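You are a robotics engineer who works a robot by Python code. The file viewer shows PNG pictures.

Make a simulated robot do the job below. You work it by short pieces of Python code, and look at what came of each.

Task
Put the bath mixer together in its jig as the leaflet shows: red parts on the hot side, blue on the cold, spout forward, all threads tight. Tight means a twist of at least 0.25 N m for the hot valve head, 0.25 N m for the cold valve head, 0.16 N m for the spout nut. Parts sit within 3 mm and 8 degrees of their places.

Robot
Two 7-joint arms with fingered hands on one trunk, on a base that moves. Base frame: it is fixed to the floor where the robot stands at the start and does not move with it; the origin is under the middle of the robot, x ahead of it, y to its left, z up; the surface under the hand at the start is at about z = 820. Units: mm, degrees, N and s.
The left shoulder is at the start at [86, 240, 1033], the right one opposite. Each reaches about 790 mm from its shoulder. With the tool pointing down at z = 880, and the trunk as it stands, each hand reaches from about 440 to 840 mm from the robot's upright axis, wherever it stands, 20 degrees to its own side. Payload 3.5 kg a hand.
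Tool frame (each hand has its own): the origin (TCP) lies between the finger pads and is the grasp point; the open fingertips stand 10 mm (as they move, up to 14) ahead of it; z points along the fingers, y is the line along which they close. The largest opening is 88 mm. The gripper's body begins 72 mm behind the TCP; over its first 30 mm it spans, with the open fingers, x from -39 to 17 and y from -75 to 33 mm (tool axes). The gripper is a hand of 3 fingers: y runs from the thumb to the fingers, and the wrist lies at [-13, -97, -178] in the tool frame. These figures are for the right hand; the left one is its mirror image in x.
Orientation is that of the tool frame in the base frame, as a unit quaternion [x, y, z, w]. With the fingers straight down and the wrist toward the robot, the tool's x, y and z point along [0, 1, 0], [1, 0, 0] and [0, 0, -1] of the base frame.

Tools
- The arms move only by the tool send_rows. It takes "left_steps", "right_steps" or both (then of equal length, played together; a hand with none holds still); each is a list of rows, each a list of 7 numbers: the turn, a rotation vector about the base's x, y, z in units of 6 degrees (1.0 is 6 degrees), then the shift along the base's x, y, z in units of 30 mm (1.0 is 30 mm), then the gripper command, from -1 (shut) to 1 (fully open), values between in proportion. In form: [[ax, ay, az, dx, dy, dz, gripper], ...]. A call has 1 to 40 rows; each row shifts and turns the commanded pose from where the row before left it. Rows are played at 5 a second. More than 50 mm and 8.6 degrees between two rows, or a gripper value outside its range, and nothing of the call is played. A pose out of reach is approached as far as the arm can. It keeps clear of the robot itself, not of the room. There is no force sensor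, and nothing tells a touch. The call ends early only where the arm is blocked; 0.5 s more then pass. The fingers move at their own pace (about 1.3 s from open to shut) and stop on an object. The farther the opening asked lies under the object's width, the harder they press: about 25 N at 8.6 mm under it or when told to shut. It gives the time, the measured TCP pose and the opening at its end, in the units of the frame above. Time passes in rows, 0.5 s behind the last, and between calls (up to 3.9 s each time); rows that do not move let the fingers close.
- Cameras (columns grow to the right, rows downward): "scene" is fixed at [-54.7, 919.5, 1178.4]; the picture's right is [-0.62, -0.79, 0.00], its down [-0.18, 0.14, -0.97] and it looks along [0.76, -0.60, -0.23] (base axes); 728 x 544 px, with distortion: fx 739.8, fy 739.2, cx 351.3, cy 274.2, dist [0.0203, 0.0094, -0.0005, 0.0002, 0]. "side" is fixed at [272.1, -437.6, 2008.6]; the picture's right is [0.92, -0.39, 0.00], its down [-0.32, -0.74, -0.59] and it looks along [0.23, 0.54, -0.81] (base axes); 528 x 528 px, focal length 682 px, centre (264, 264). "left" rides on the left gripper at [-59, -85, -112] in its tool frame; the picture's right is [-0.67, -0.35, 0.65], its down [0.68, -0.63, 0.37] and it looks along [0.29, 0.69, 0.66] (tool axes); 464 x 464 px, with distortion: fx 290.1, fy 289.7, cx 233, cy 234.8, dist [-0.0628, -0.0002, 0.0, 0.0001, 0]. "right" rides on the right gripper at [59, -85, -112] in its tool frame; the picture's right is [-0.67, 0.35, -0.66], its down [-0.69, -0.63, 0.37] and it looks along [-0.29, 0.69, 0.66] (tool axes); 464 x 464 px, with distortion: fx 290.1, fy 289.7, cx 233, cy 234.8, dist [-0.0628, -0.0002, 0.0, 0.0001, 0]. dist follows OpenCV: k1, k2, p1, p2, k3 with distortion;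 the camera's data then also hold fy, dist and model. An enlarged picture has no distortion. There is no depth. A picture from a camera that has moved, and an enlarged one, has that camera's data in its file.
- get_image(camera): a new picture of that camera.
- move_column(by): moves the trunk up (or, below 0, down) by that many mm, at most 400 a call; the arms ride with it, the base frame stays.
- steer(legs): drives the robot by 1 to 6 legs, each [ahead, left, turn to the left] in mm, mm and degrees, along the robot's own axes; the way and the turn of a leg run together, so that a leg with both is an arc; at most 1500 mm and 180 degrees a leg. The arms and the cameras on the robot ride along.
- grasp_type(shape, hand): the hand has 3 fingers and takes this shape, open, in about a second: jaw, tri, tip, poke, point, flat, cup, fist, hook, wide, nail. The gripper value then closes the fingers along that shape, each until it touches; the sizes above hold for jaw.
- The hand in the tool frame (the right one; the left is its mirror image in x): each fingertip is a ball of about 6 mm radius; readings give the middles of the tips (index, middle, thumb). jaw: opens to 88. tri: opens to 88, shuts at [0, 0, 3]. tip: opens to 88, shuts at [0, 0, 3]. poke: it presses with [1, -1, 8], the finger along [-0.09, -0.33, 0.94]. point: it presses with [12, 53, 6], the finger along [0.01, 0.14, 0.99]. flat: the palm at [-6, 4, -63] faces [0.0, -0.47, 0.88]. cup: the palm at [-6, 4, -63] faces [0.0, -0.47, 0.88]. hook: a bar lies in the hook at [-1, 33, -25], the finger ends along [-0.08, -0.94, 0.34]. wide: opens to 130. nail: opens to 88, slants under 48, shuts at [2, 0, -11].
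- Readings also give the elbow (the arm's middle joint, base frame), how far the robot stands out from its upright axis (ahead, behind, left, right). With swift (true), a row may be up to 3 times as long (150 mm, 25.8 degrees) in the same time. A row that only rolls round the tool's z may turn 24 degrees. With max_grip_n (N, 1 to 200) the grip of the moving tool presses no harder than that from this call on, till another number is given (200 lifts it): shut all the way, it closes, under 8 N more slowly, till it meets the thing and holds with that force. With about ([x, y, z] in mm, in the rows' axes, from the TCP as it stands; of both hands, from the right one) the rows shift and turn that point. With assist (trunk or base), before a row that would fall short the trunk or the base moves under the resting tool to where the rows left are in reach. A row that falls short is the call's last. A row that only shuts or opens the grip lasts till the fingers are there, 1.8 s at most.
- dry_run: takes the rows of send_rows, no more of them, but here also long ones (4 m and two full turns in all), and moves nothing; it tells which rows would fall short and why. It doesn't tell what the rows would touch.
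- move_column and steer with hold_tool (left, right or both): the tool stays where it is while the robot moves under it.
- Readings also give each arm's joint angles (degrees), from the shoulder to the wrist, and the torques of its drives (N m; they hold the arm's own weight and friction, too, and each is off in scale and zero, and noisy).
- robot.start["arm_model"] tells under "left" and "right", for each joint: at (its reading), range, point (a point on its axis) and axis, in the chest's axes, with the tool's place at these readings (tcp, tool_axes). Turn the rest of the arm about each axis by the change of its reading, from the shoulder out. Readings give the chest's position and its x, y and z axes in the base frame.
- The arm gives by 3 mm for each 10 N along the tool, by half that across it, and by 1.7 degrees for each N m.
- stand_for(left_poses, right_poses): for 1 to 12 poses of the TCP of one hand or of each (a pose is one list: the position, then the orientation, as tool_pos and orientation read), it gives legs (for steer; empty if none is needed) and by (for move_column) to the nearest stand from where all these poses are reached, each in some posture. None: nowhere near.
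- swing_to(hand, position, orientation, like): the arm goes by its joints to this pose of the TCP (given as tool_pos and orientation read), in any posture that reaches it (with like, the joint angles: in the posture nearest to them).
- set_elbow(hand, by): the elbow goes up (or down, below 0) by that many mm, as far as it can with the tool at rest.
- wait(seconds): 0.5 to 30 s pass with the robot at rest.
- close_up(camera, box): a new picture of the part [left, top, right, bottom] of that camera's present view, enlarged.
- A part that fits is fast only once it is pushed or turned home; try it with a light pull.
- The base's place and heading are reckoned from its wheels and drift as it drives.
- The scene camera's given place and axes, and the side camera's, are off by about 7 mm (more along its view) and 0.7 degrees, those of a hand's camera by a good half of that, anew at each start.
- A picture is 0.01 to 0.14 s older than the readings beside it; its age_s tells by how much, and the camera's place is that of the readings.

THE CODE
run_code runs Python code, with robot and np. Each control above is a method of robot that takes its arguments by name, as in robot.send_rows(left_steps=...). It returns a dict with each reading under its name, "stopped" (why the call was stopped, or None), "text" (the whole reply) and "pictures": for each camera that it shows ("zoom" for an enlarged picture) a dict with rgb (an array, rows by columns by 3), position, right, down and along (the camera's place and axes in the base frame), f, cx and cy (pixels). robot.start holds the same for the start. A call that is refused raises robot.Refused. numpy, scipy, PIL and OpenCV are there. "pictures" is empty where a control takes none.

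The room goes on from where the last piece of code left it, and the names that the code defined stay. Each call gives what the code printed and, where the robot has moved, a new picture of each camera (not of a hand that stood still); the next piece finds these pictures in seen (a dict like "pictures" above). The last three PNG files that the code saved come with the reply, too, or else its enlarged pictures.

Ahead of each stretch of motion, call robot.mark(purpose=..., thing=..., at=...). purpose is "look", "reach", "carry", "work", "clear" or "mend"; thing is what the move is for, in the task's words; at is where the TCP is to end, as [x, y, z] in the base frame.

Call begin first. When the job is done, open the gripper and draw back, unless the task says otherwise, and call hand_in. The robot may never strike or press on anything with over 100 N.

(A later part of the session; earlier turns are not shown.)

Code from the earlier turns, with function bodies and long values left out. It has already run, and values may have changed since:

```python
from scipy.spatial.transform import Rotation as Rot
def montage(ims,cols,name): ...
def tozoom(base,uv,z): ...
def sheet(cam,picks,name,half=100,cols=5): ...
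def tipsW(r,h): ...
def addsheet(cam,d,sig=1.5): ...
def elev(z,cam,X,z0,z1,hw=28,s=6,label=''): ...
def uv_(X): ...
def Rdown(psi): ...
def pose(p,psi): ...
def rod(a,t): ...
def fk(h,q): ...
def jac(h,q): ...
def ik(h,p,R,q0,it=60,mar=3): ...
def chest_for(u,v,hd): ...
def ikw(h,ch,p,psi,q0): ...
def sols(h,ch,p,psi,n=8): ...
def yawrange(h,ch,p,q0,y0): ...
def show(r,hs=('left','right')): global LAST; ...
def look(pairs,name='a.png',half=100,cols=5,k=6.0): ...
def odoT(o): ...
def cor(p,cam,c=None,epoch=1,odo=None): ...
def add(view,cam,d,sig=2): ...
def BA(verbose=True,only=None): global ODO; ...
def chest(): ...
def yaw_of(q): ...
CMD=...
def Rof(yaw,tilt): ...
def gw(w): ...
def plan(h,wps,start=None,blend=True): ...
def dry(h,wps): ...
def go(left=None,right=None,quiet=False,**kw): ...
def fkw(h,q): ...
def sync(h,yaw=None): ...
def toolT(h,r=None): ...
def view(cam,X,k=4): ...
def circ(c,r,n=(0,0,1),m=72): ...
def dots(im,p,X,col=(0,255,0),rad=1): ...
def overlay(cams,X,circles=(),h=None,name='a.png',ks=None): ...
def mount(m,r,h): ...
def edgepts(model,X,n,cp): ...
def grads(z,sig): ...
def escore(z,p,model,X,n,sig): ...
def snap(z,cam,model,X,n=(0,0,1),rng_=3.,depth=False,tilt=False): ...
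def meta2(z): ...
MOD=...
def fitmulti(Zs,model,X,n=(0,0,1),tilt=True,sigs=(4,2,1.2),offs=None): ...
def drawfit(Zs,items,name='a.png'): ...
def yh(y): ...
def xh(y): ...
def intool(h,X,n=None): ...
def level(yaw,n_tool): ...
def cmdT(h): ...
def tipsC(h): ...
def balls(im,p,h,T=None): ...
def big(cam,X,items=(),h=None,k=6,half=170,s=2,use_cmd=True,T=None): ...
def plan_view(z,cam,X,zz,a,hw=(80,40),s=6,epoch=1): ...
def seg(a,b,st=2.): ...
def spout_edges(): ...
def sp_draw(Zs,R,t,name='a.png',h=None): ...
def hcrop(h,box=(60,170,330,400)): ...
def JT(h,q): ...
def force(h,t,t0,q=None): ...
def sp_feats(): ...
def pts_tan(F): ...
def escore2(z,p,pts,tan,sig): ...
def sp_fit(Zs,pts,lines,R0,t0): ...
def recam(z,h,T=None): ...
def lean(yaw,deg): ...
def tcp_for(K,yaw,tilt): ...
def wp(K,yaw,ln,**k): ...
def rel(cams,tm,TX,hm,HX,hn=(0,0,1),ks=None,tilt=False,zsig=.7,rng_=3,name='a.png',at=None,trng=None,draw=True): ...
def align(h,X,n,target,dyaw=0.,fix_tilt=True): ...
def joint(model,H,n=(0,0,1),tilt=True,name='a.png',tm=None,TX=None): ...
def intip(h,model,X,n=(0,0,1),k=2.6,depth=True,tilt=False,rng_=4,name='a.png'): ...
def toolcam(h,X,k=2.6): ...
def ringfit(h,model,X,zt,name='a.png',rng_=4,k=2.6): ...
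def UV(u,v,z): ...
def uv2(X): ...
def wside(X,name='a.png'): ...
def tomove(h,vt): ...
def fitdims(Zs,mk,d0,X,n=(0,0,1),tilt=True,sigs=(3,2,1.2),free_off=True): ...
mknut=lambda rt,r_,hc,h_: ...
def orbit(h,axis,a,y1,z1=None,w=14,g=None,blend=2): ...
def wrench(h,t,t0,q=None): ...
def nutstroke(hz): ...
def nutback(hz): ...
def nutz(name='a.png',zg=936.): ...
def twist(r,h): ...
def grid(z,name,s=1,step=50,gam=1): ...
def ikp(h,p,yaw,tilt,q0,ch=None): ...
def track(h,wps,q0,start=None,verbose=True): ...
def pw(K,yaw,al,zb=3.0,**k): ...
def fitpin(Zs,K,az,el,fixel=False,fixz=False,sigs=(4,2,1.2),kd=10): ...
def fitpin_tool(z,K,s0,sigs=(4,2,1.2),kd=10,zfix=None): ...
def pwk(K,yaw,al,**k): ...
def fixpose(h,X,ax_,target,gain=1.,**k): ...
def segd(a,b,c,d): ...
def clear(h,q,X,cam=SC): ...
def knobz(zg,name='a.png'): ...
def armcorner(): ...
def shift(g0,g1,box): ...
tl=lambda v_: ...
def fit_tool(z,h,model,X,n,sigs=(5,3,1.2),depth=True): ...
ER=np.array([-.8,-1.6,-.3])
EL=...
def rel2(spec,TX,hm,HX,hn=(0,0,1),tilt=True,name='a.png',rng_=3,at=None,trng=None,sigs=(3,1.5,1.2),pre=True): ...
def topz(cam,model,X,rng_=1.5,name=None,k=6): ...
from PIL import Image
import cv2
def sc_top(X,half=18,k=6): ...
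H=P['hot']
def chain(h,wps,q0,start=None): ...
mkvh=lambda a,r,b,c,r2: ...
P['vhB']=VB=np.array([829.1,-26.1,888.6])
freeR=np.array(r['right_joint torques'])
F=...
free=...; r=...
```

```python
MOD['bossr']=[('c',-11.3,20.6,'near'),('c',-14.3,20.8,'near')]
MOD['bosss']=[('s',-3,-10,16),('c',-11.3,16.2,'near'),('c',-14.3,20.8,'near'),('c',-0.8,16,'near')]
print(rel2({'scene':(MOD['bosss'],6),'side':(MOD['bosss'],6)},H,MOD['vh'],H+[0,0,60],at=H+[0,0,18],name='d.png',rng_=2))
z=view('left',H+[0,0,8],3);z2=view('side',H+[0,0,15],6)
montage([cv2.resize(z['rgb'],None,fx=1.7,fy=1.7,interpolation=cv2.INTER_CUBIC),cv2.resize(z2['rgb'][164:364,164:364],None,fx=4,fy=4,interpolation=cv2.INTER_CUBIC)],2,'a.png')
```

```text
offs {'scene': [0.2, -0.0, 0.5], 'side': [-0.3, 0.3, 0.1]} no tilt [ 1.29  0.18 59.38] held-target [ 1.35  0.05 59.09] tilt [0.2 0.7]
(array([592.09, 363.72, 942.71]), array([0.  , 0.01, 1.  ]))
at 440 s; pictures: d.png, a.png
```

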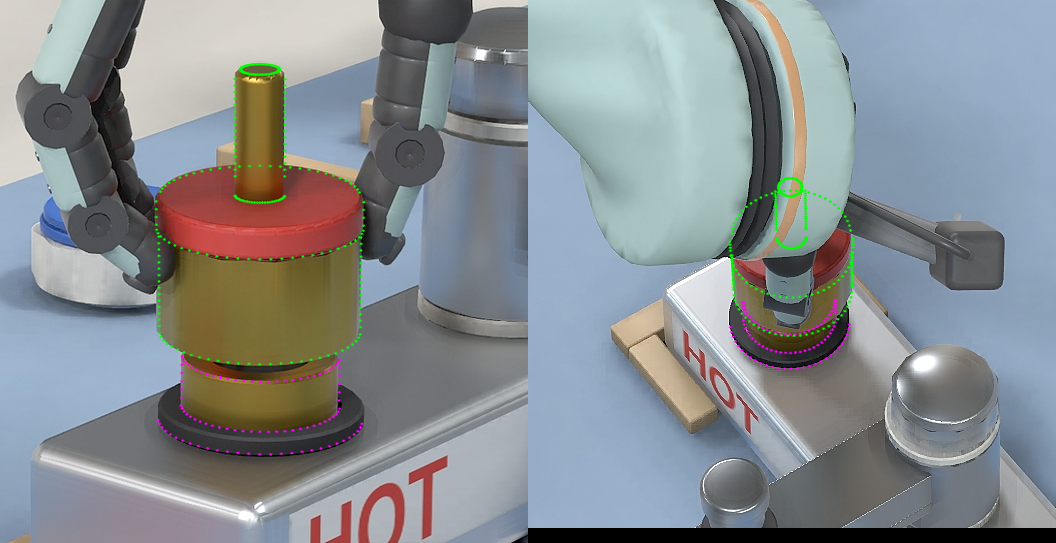

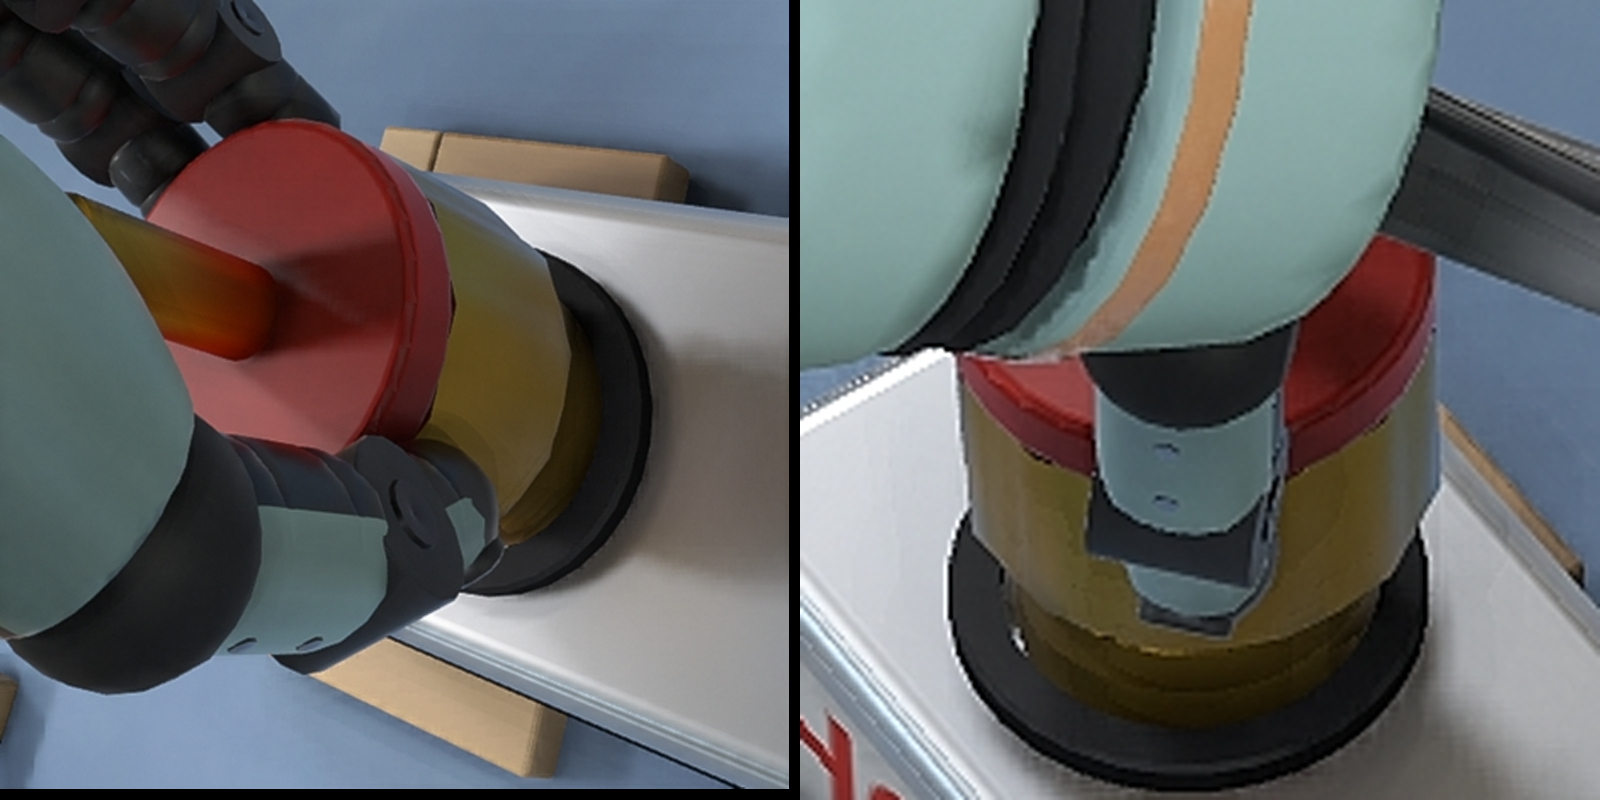

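```python
r=go(left=[dict(d=[-0.8,0.25,-2.8],n=1,hold=1)],quiet=True)
print(force('left',r['left_joint torques'],free).round(1))
print(rel2({'scene':(MOD['bosss'],6),'side':(MOD['bosss'],6)},H,MOD['vh'],H+[0,0,56.5],at=H+[0,0,18],name='d.png',rng_=2))
```

```text
left cmd [588.39 362.56 910.7 ] 62 err [ 3.41  1.44 -4.1 ]
[ 0.1  0.  -0.1]
offs {'scene': [0.0, 0.1, -0.1], 'side': [-0.4, 0.2, 0.1]} no tilt [ 0.3  -1.19 56.74] held-target [ 0.33  0.86 58.12] tilt [0.2 0.7]
(array([591.07, 364.54, 941.74]), array([0.  , 0.01, 1.  ]))
at 441 s; pictures: scene, side, d.png
```

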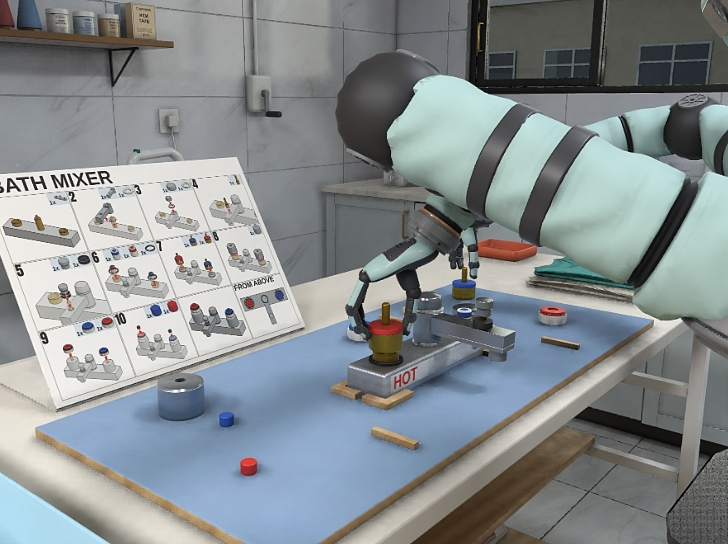

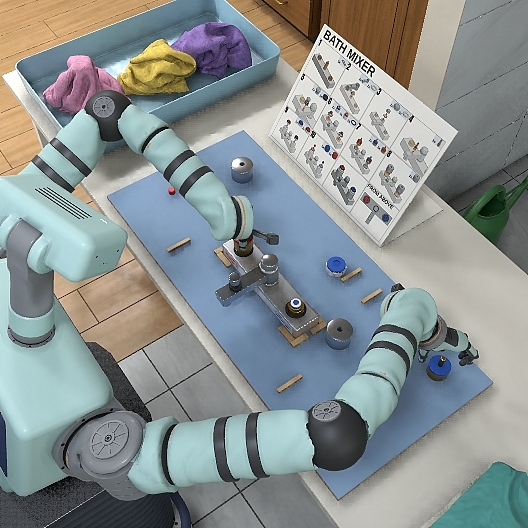

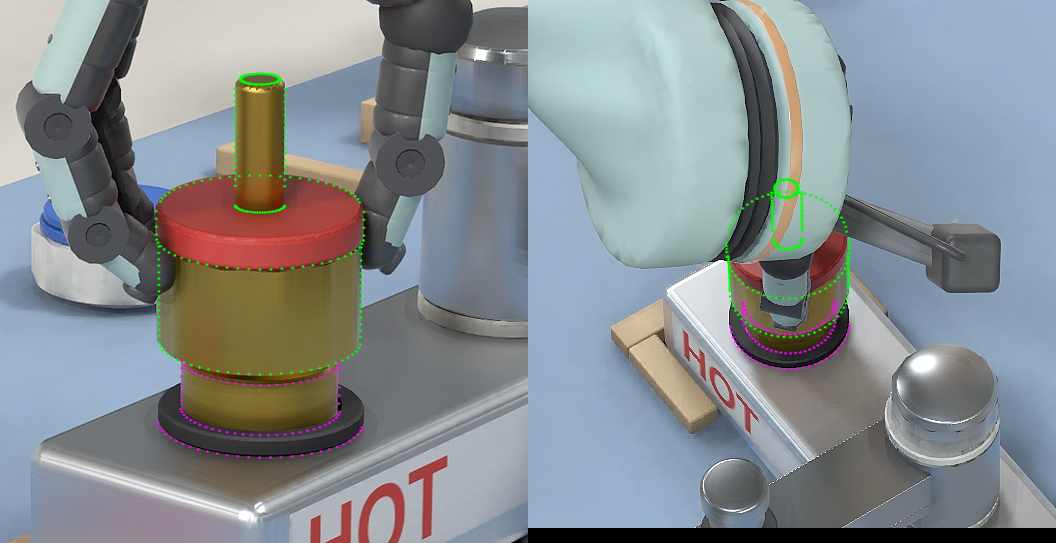

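```python
free=np.array(r['left_joint torques'])
for dz,n in ((-5.5,2),(-2.5,1),(-2.5,1),(-2.5,1)):
    r=go(left=[dict(d=[0,0,dz],n=n)],quiet=True)
    F=force('left',r['left_joint torques'],free);print(F.round(1),topz('scene',MOD['vh'],H+[0,0,CMD['left']['p'][2]-910.7+58],rng_=2.5))
    if F[2]<-2.2:break
print(rel2({'scene':(MOD['bosss'],6),'side':(MOD['bosss'],6)},H,MOD['vh'],H+[0,0,CMD['left']['p'][2]-910.7+59],at=H+[0,0,18],name='d.png',rng_=2))
```

```text
left cmd [588.39 362.56 905.2 ] 62 err [ 3.21  1.64 -2.5 ]
[ 0.6 -0.7 -1.8] 936.46
    left cmd [588.39 362.56 902.7 ] 62 err [ 3.91  0.34 -3.4 ]
[-2.7  0.8  0.6] 933.07
    left cmd [588.39 362.56 900.2 ] 62 err [ 3.81  0.54 -1.4 ]
[-5.3  1.6 -1.6] 933.05
    left cmd [588.39 362.56 897.7 ] 62 err [3.71 1.44 0.  ]
[-6.8  1.7 -5. ] 931.37
offs {'scene': [-0.2, -0.2, -0.1], 'side': [-0.4, 0.2, 0.1]} no tilt [ 0.72  0.56 48.02] held-target [ 0.72  0.13 49.33] tilt [0.  0.1]
(array([591.45, 363.8 , 932.94]), array([0., 0., 1.]))
at 443 s; pictures: scene, left, side, d.png
```

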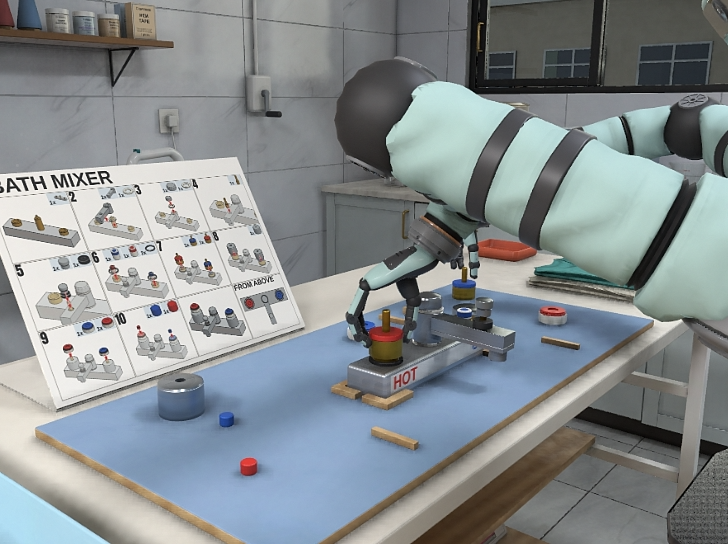

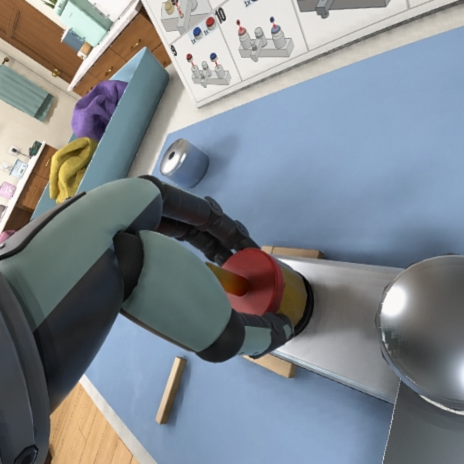

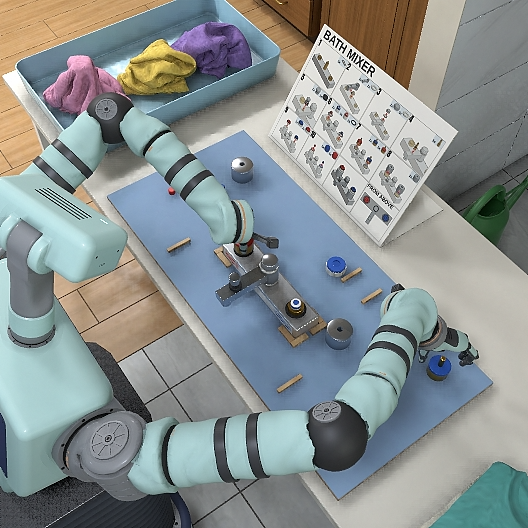

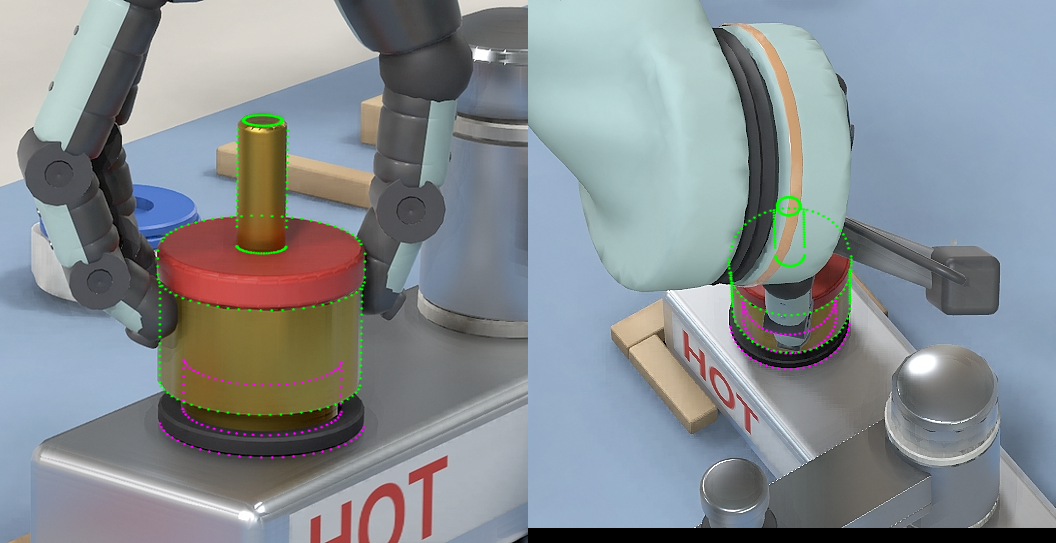

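```python
robot.mark(purpose='work',thing='hot valve head',at=[589,362,896])
aL=np.array([1.0,1.0]);axL=np.array([589.6,362.25])+(aL[0]*xh(62)+aL[1]*yh(62))[:2]
print(axL)
def hz(h,X,zg):
    return topz('scene',MOD['vh'],np.array([X[0],X[1],zg]),rng_=2)
wp=orbit('left',axL,aL,-114,899.0,w=14)
dry('left',[dict(w,n=2) for w in wp])
r=go(left=wp,swift=True,max_grip_n=14,quiet=True);t1=np.array(r['left_joint torques'])
print(r['left_tool_pos'],r['left_width'],r['left_fingertips'],twist(r,'left'),r['left_joint angles'])
z=view('scene',H+[0,0,20],6);Image.fromarray(z['rgb']).save('a.png')
```

```text
[589.19 363.6 ]
26 every row is in reach
    left cmd [588.68 364.92 899.  ] -114.0 err [ 1.62  0.48 -2.3 ]
[590.3, 365.4, 896.7] 33.2 [[-6.5, 23.3, 3.9], [7.5, 23.6, 3.4], [-0.7, -23.5, 3.4]] 1.2 [93.1, 46.9, -58.4, 74.9, 156.6, -111.0, -40.1]
at 446 s; pictures: scene, left, side, a.png
```

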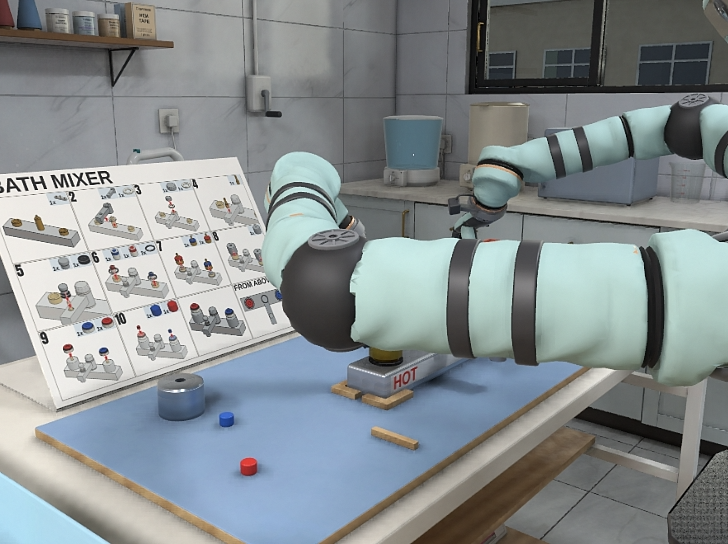

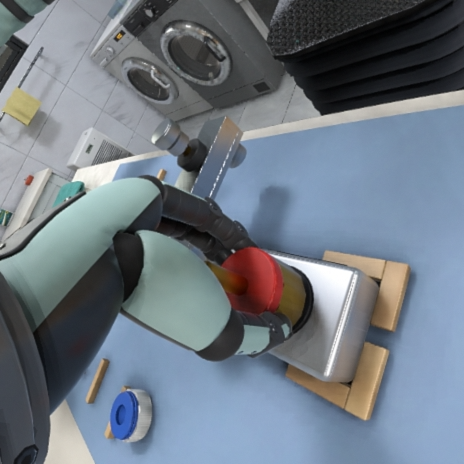

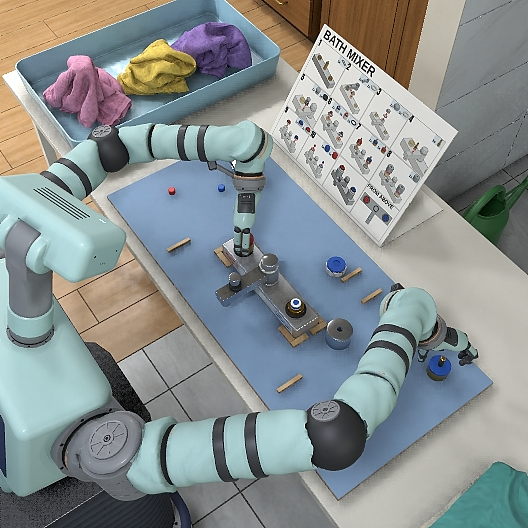

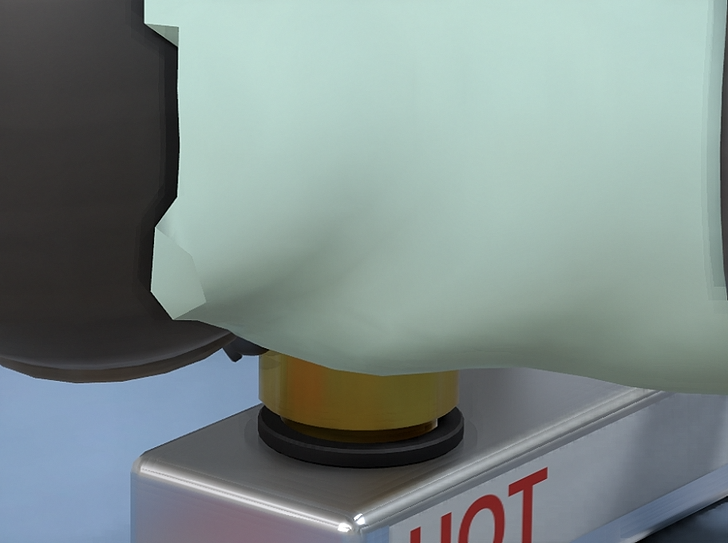

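```python
r=go(left=[dict(g=gw(50),gnow=True,n=1,hold=1)],quiet=True);t0=np.array(r['left_joint torques']);print(r['left_width'],wrench('left',t1,t0).round(2),force('left',t1,t0).round(1))
if r['left_width']>44:
    r=go(left=orbit('left',axL,aL,76,900.3,w=22),swift=True,quiet=True);free=np.array(r['left_joint torques'])
    print(r['left_joint angles'])
    print(hz('left',H,932.4))
    print(rel2({'scene':(MOD['bossr'],6),'side':(MOD['bossr'],6)},H,MOD['vh'],H+[0,0,48.6],at=H+[0,0,18],name='d.png',rng_=2))
```

```text
left cmd [588.68 364.92 899.  ] -114.0 err [ 3.52  0.58 -3.4 ]
51.6 [14.58 -0.4  -3.13  0.34  1.09 -0.6 ] [ 8.9  1.2 -3.7]
    left cmd [589.91 362.39 900.3 ] 76.0 err [ 2.69  0.01 -3.2 ]
[137.6, 35.1, -116.0, 95.7, 131.8, -103.8, 173.7]
932.32
offs {'scene': [-0.1, -0.0, -0.1], 'side': [-0.9, -1.1, -1.1]} no tilt [ 1.11 -1.29 47.75] held-target [ 1.49 -0.74 48.28] tilt [ 0.4 -0.3]
(array([592.22, 362.93, 931.9 ]), array([ 0.01, -0.01,  1.  ]))
at 450 s; pictures: scene, left, side, d.png
```

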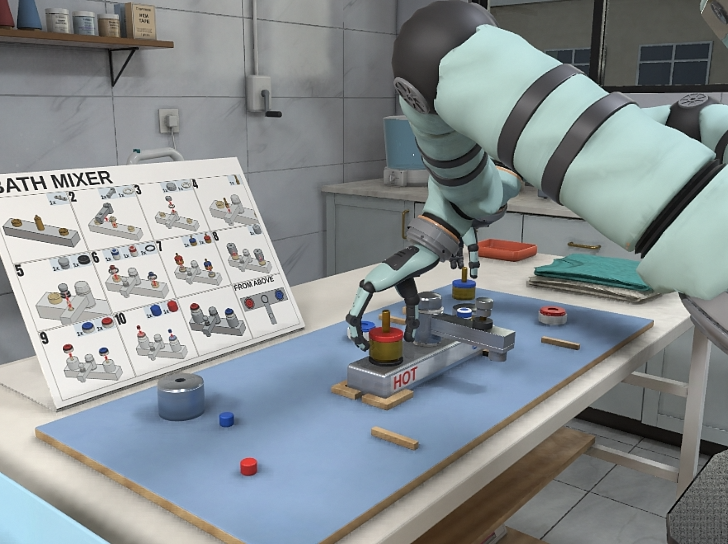

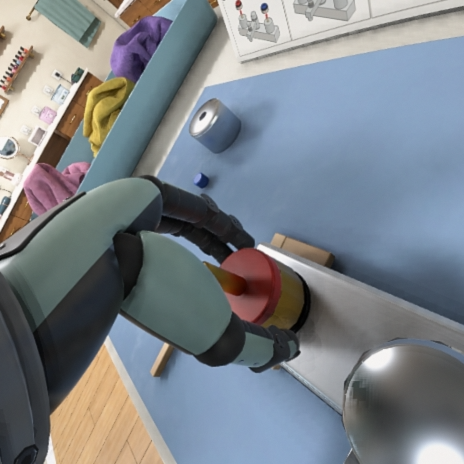

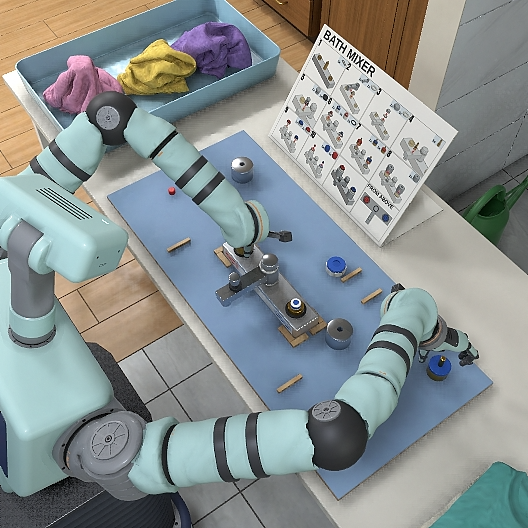

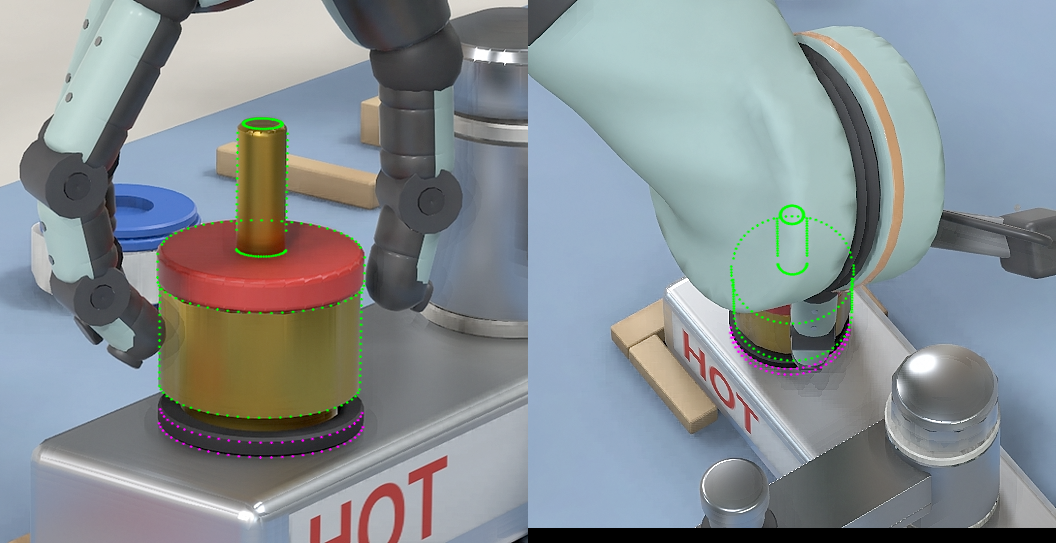

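```python
aL=np.array([1.6,0.7]);axL=np.array([588.5,363.5]);zt=932.32
def stroke(h,ax,a,y1,dz,w=14,**kw):
    z=CMD[h]['p'][2]
    r=go(**{h:[dict(g=-1,gnow=True,n=1,hold=1)]+orbit(h,ax,a,y1,z-dz,w=w)},swift=True,quiet=True,**kw)
    return r
for i in range(4):
    r=stroke('left',axL,aL,-114,1.2);t1=np.array(r['left_joint torques']);tw=twist(r,'left');print('twist',tw,'w',r['left_width'])
    if abs(tw)>3.6 or r['stopped']: break
    r=go(left=[dict(g=gw(50),gnow=True,n=1)],quiet=True);t0=np.array(r['left_joint torques']);print(r['left_width'],force('left',t1,t0).round(1))
    if r['left_width']<44: break
    r=go(left=orbit('left',axL,aL,76,CMD['left']['p'][2]+0.4,w=22),swift=True,quiet=True)
    zt=hz('left',H,zt-0.8);print('top',zt)
z=view('scene',H+[0,0,20],6);Image.fromarray(z['rgb']).save('a.png')
```

```text
left cmd [587.32 364.79 899.1 ] -114.0 err [ 2.78 -0.09 -3.5 ]
twist 0.9 w 32.3
    left cmd [587.32 364.79 899.1 ] -114.0 err [ 5.08 -0.59 -5.1 ]
50.1 [ 3.6  0.1 -1.8]
    left cmd [589.88 362.43 899.5 ] 76.0 err [ 2.62  0.87 -4.1 ]
top 931.57
    left cmd [587.32 364.79 898.3 ] -114.0 err [ 2.98  0.61 -2.8 ]
twist 1.1 w 34.7
    left cmd [587.32 364.79 898.3 ] -114.0 err [ 3.78  0.71 -3.5 ]
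49.2 [ 8.4  1.3 -2.4]
    left cmd [589.88 362.43 898.7 ] 76.0 err [ 3.32  0.07 -4.5 ]
top 930.76
    left cmd [587.32 364.79 897.5 ] -114.0 err [ 3.68  0.61 -5.1 ]
twist 1.9 w 34.0
    left cmd [587.32 364.79 897.5 ] -114.0 err [ 3.68  0.41 -5.6 ]
48.9 [ 4.4  1.9 -2.5]
    left cmd [589.88 362.43 897.9 ] 76.0 err [ 3.02  1.37 -6.2 ]
top 930.0
    left cmd [587.32 364.79 896.7 ] -114.0 err [ 2.28  1.71 -5.5 ]
twist 0.9 w 32.6
    left cmd [587.32 364.79 896.7 ] -114.0 err [ 3.78  1.51 -5.7 ]
51.1 [ 5.5  0.9 -1.7]
    left cmd [589.88 362.43 897.1 ] 76.0 err [ 3.42  2.57 -6.5 ]
top 929.21
at 483 s; pictures: scene, left, side, a.png
```

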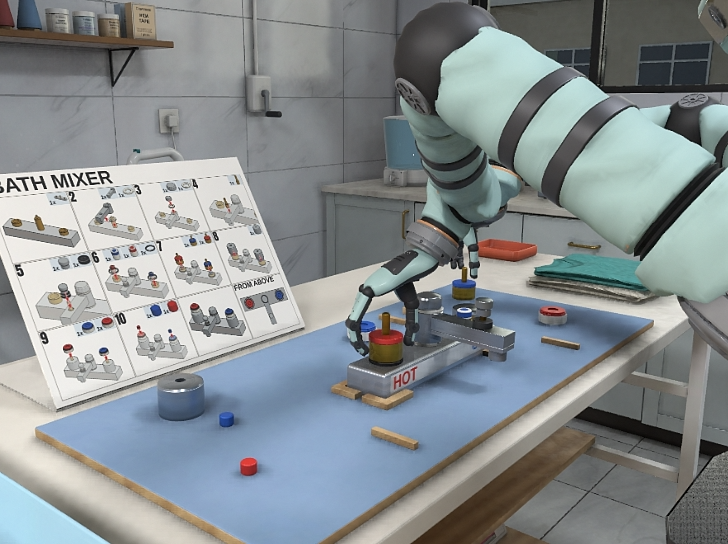

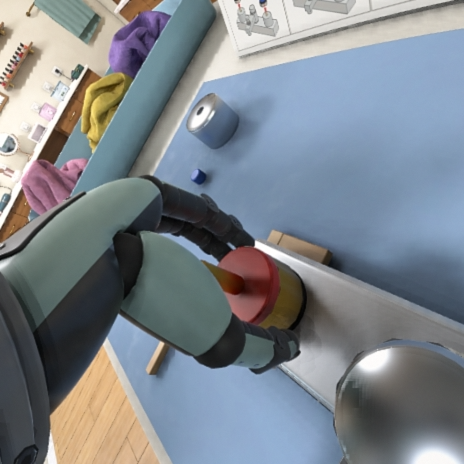

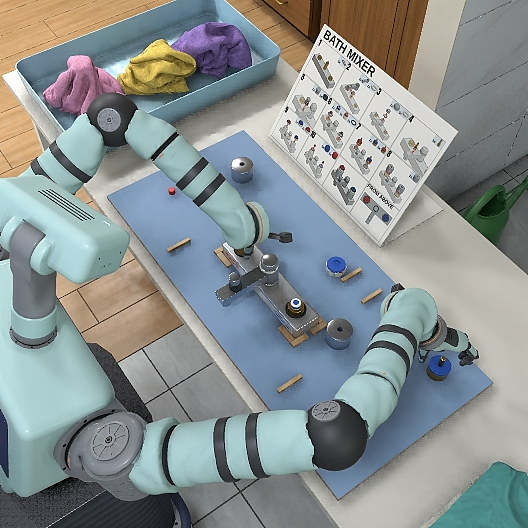

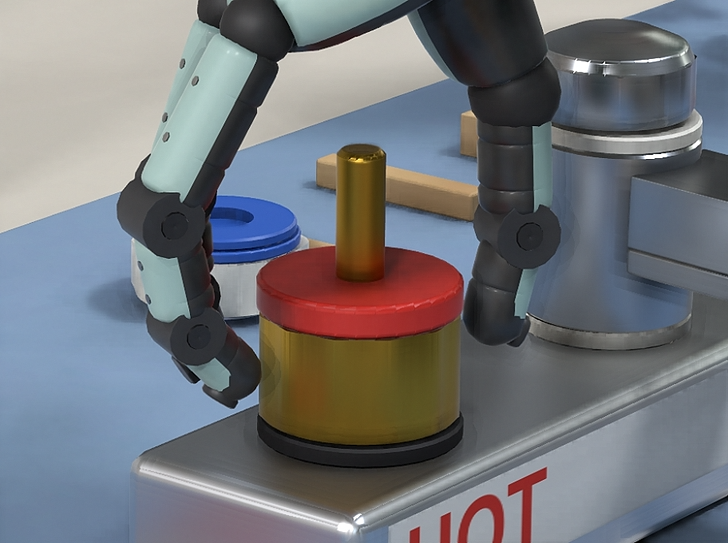

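```python
def yawof(r,h):
    R=Rot.from_quat(r[h+'_orientation']).as_matrix();return np.degrees(np.arctan2(R[1,1],R[0,1]))
for i in range(2):
    r=stroke('left',axL,aL,-114,1.2);t1=np.array(r['left_joint torques']);tw=twist(r,'left');print('twist',tw,'w',r['left_width'],'yaw',yawof(r,'left').round(2))
    if abs(tw)>3.6 or r['stopped']: break
    r=go(left=[dict(g=gw(50),gnow=True,n=1)],quiet=True);t0=np.array(r['left_joint torques']);print(r['left_width'],force('left',t1,t0).round(1),'yaw',yawof(r,'left').round(2))
    if r['left_width']<44: break
    r=go(left=orbit('left',axL,aL,76,CMD['left']['p'][2]+0.4,w=22),swift=True,quiet=True)
    zt=hz('left',H,zt-0.8);print('top',zt)
z=view('scene',H+[0,0,20],6);Image.fromarray(z['rgb']).save('a.png')
```

```text
left cmd [587.32 364.79 895.9 ] -114.0 err [ 3.48  0.31 -6.8 ]
twist 2.8 w 34.2 yaw -113.65
    left cmd [587.32 364.79 895.9 ] -114.0 err [ 3.88  0.71 -7.  ]
48.8 [ 4.1  2.8 -0.5] yaw -113.9
    left cmd [589.88 362.43 896.3 ] 76.0 err [ 4.42  2.17 -6.8 ]
top 928.51
    left cmd [587.32 364.79 895.1 ] -114.0 err [-0.42 -6.79 -2.9 ]
twist 12.4 w 11.4 yaw -114.13
at 496 s; pictures: scene, left, side, a.png
```

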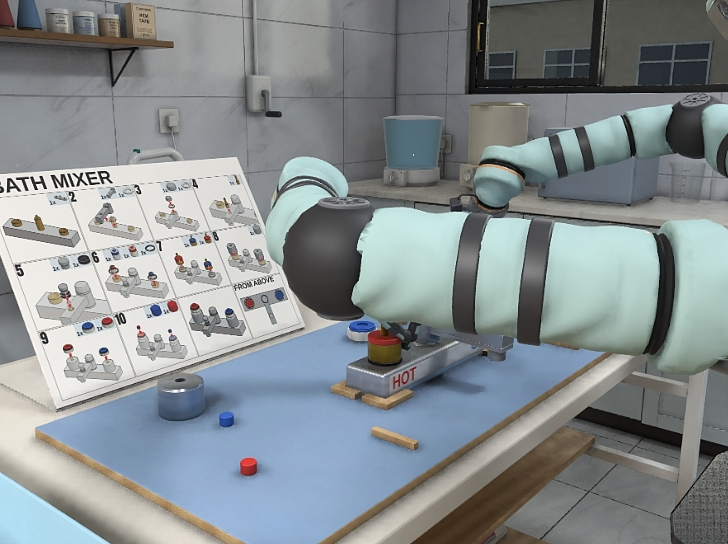

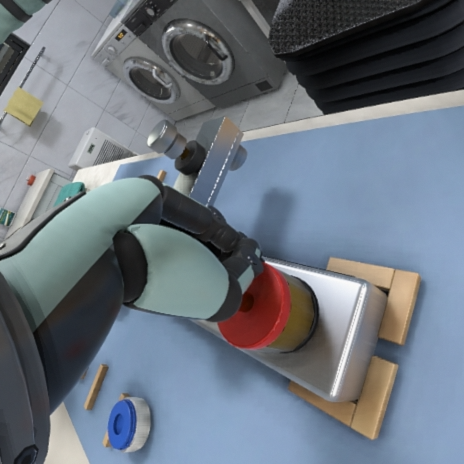

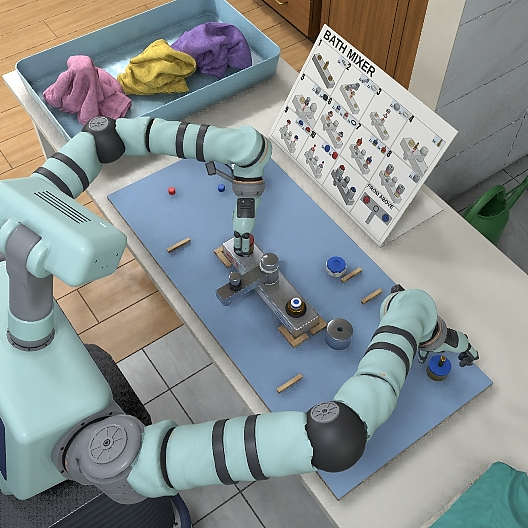

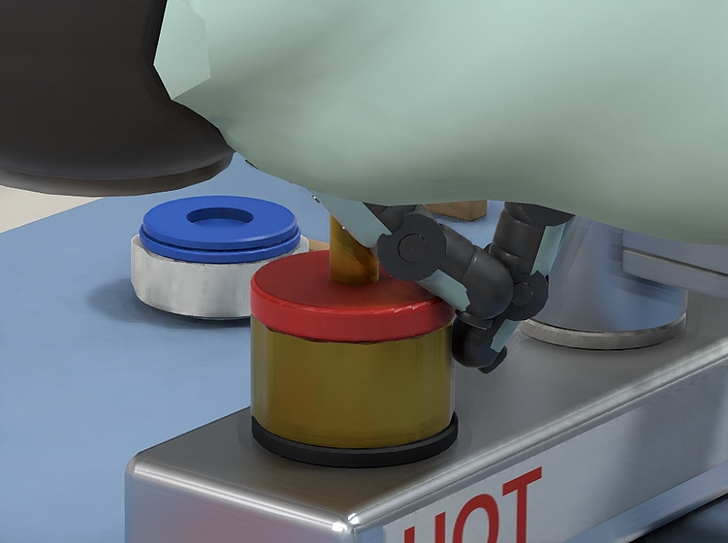

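```python
print(r['text'][:900])
print(force('left',t1,t0).round(1),wrench('left',t1,t0).round(2))
z=view('left',H+[0,0,20],2.2);z2=view('side',H+[0,0,15],6)
montage([cv2.resize(z['rgb'],None,fx=1.7,fy=1.7,interpolation=cv2.INTER_CUBIC),cv2.resize(z2['rgb'][114:414,114:414],None,fx=2.6,fy=2.6,interpolation=cv2.INTER_CUBIC)],2,'a.png')
print(tipsW(r,'left').round(1))
```

```text
time_s: 495.6
left_tool_pos: [586.9, 358.0, 892.2]
left_orientation: [0.978, -0.209, 0.003, 0.004]
left_width: 11.4
left_shape: tri
left_fingertips: [[-6.0, 13.5, 3.4], [6.9, 14.2, 3.5], [-11.9, 13.1, -9.0]]
left_joint angles: [98.7, 50.1, -70.0, 76.7, 159.9, -101.4, -48.2]
left_joint torques: [12.51, 9.77, 1.4, -10.64, -6.91, -2.14, -0.47]
left_elbow: [383.7, 590.1, 1058.4]
right_tool_pos: [825.6, -27.9, 887.4]
right_orientation: [0.842, 0.54, 0.002, 0.0]
right_width: 64.0
right_shape: tri
right_fingertips: [[6.7, 36.4, 4.5], [-6.7, 35.3, 2.9], [-1.3, -37.5, 2.9]]
right_joint angles: [117.8, 65.0, -110.4, 77.1, -123.5, 72.1, -119.1]
right_joint torques: [14.51, 0.8, 5.42, -1.91, -0.18, -0.34, 0.12]
right_elbow: [504.8, -154.0, 1140.6]
left joints allow a turn about the tool's z of: [10.0, -210.0]
trunk travel left (down, up): [-126.0, 328.0]
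robot x, y, heading: [74.6, 161.1, 12.2]
stan
[ 28.4  21.4 -11.7] [40.5  13.22 -8.01  2.13  2.14 -1.18]
[[575.9 348.1 888.8]
 [587.4 342.2 888.8]
 [570.6 351.  901.2]]
at 496 s; pictures: a.png
```

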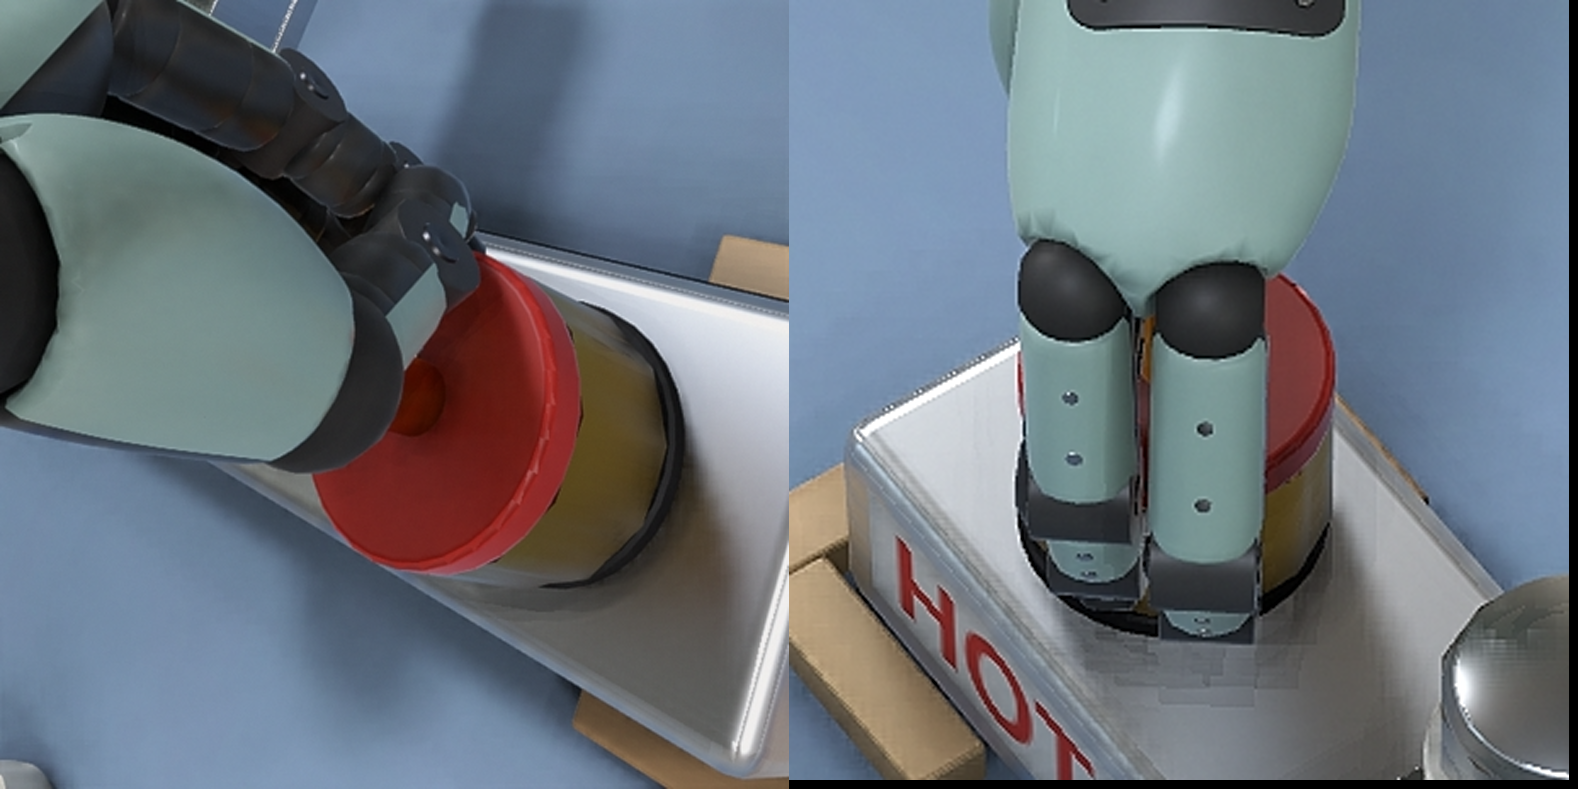

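```python
robot.mark(purpose='mend',thing='hot valve head',at=[587,364,913])
ty=yh(-114)
r=go(left=[dict(d=ty*5+[0,0,2],g=gw(22),gnow=True,n=1),dict(d=[0,0,8],n=1),dict(d=-ty*2+[0,0,8],n=1),dict(d=-ty*3,g=gw(52),gnow=True,n=1,hold=1)])
print(force('left',r['left_joint torques'],t0).round(1))
z=view('scene',H+[0,0,20],6);Image.fromarray(z['rgb']).save('a.png')
```

```text
t 497.7 stopped None
left [590.6, 365.2, 907.5] yaw -114.1 tilt [-0.16 -0.2 ] w 54.6 tri tips [[-7.2, 31.6, 3.4], [6.1, 32.1, 2.4], [-0.1, -32.7, 3.5]]
   q [100.0, 50.1, -68.3, 75.9, 161.4, -105.2, -45.0] tq [16.93, 3.41, 4.3, 0.14, 0.49, 0.19, 0.06] elb [389.6, 589.9, 1061.9]
    left cmd [587.32 364.79 913.1 ] -114.0 err [ 3.28  0.41 -5.6 ]
[ 0.1 -0.4 -0.1]
at 498 s; pictures: scene, left, side, a.png
```

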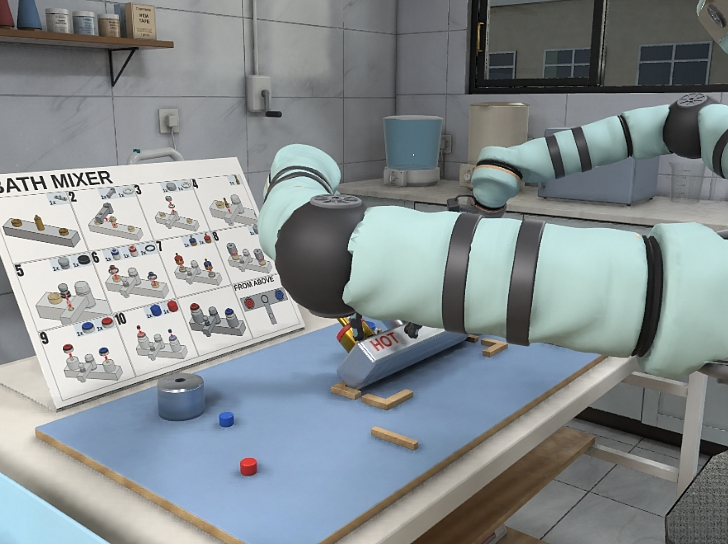

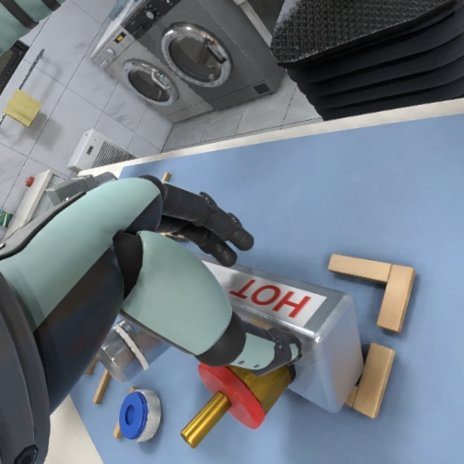

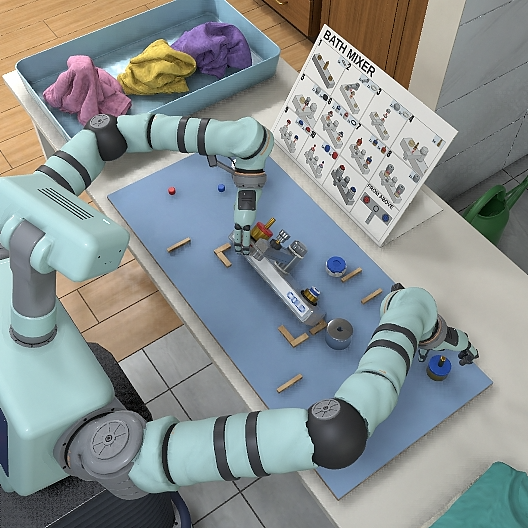

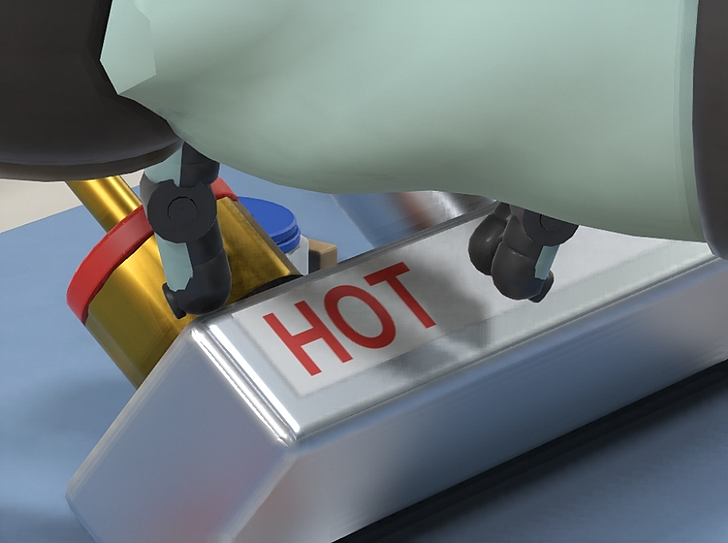

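```python
from PIL import Image
ims=[]
for c in ['scene','side','left','right']:
    rr=robot.get_image(camera=c);ims.append(rr['pictures'][c]['rgb'])
print(rr['text'][:700])
z=view('side',UV(10,0,880),4);z2=view('scene',UV(10,30,870),3);z3=view('left',UV(20,60,880),1.3)
Image.fromarray(z['rgb']).resize((1056,1056),Image.BICUBIC).save('a.png');Image.fromarray(z2['rgb']).resize((1456,1086),Image.BICUBIC).save('b.png');montage([cv2.resize(ims[2],None,fx=2,fy=2,interpolation=cv2.INTER_CUBIC)],1,'c.png')
```

```text
taken
at 498 s; pictures: a.png, b.png, c.png
```

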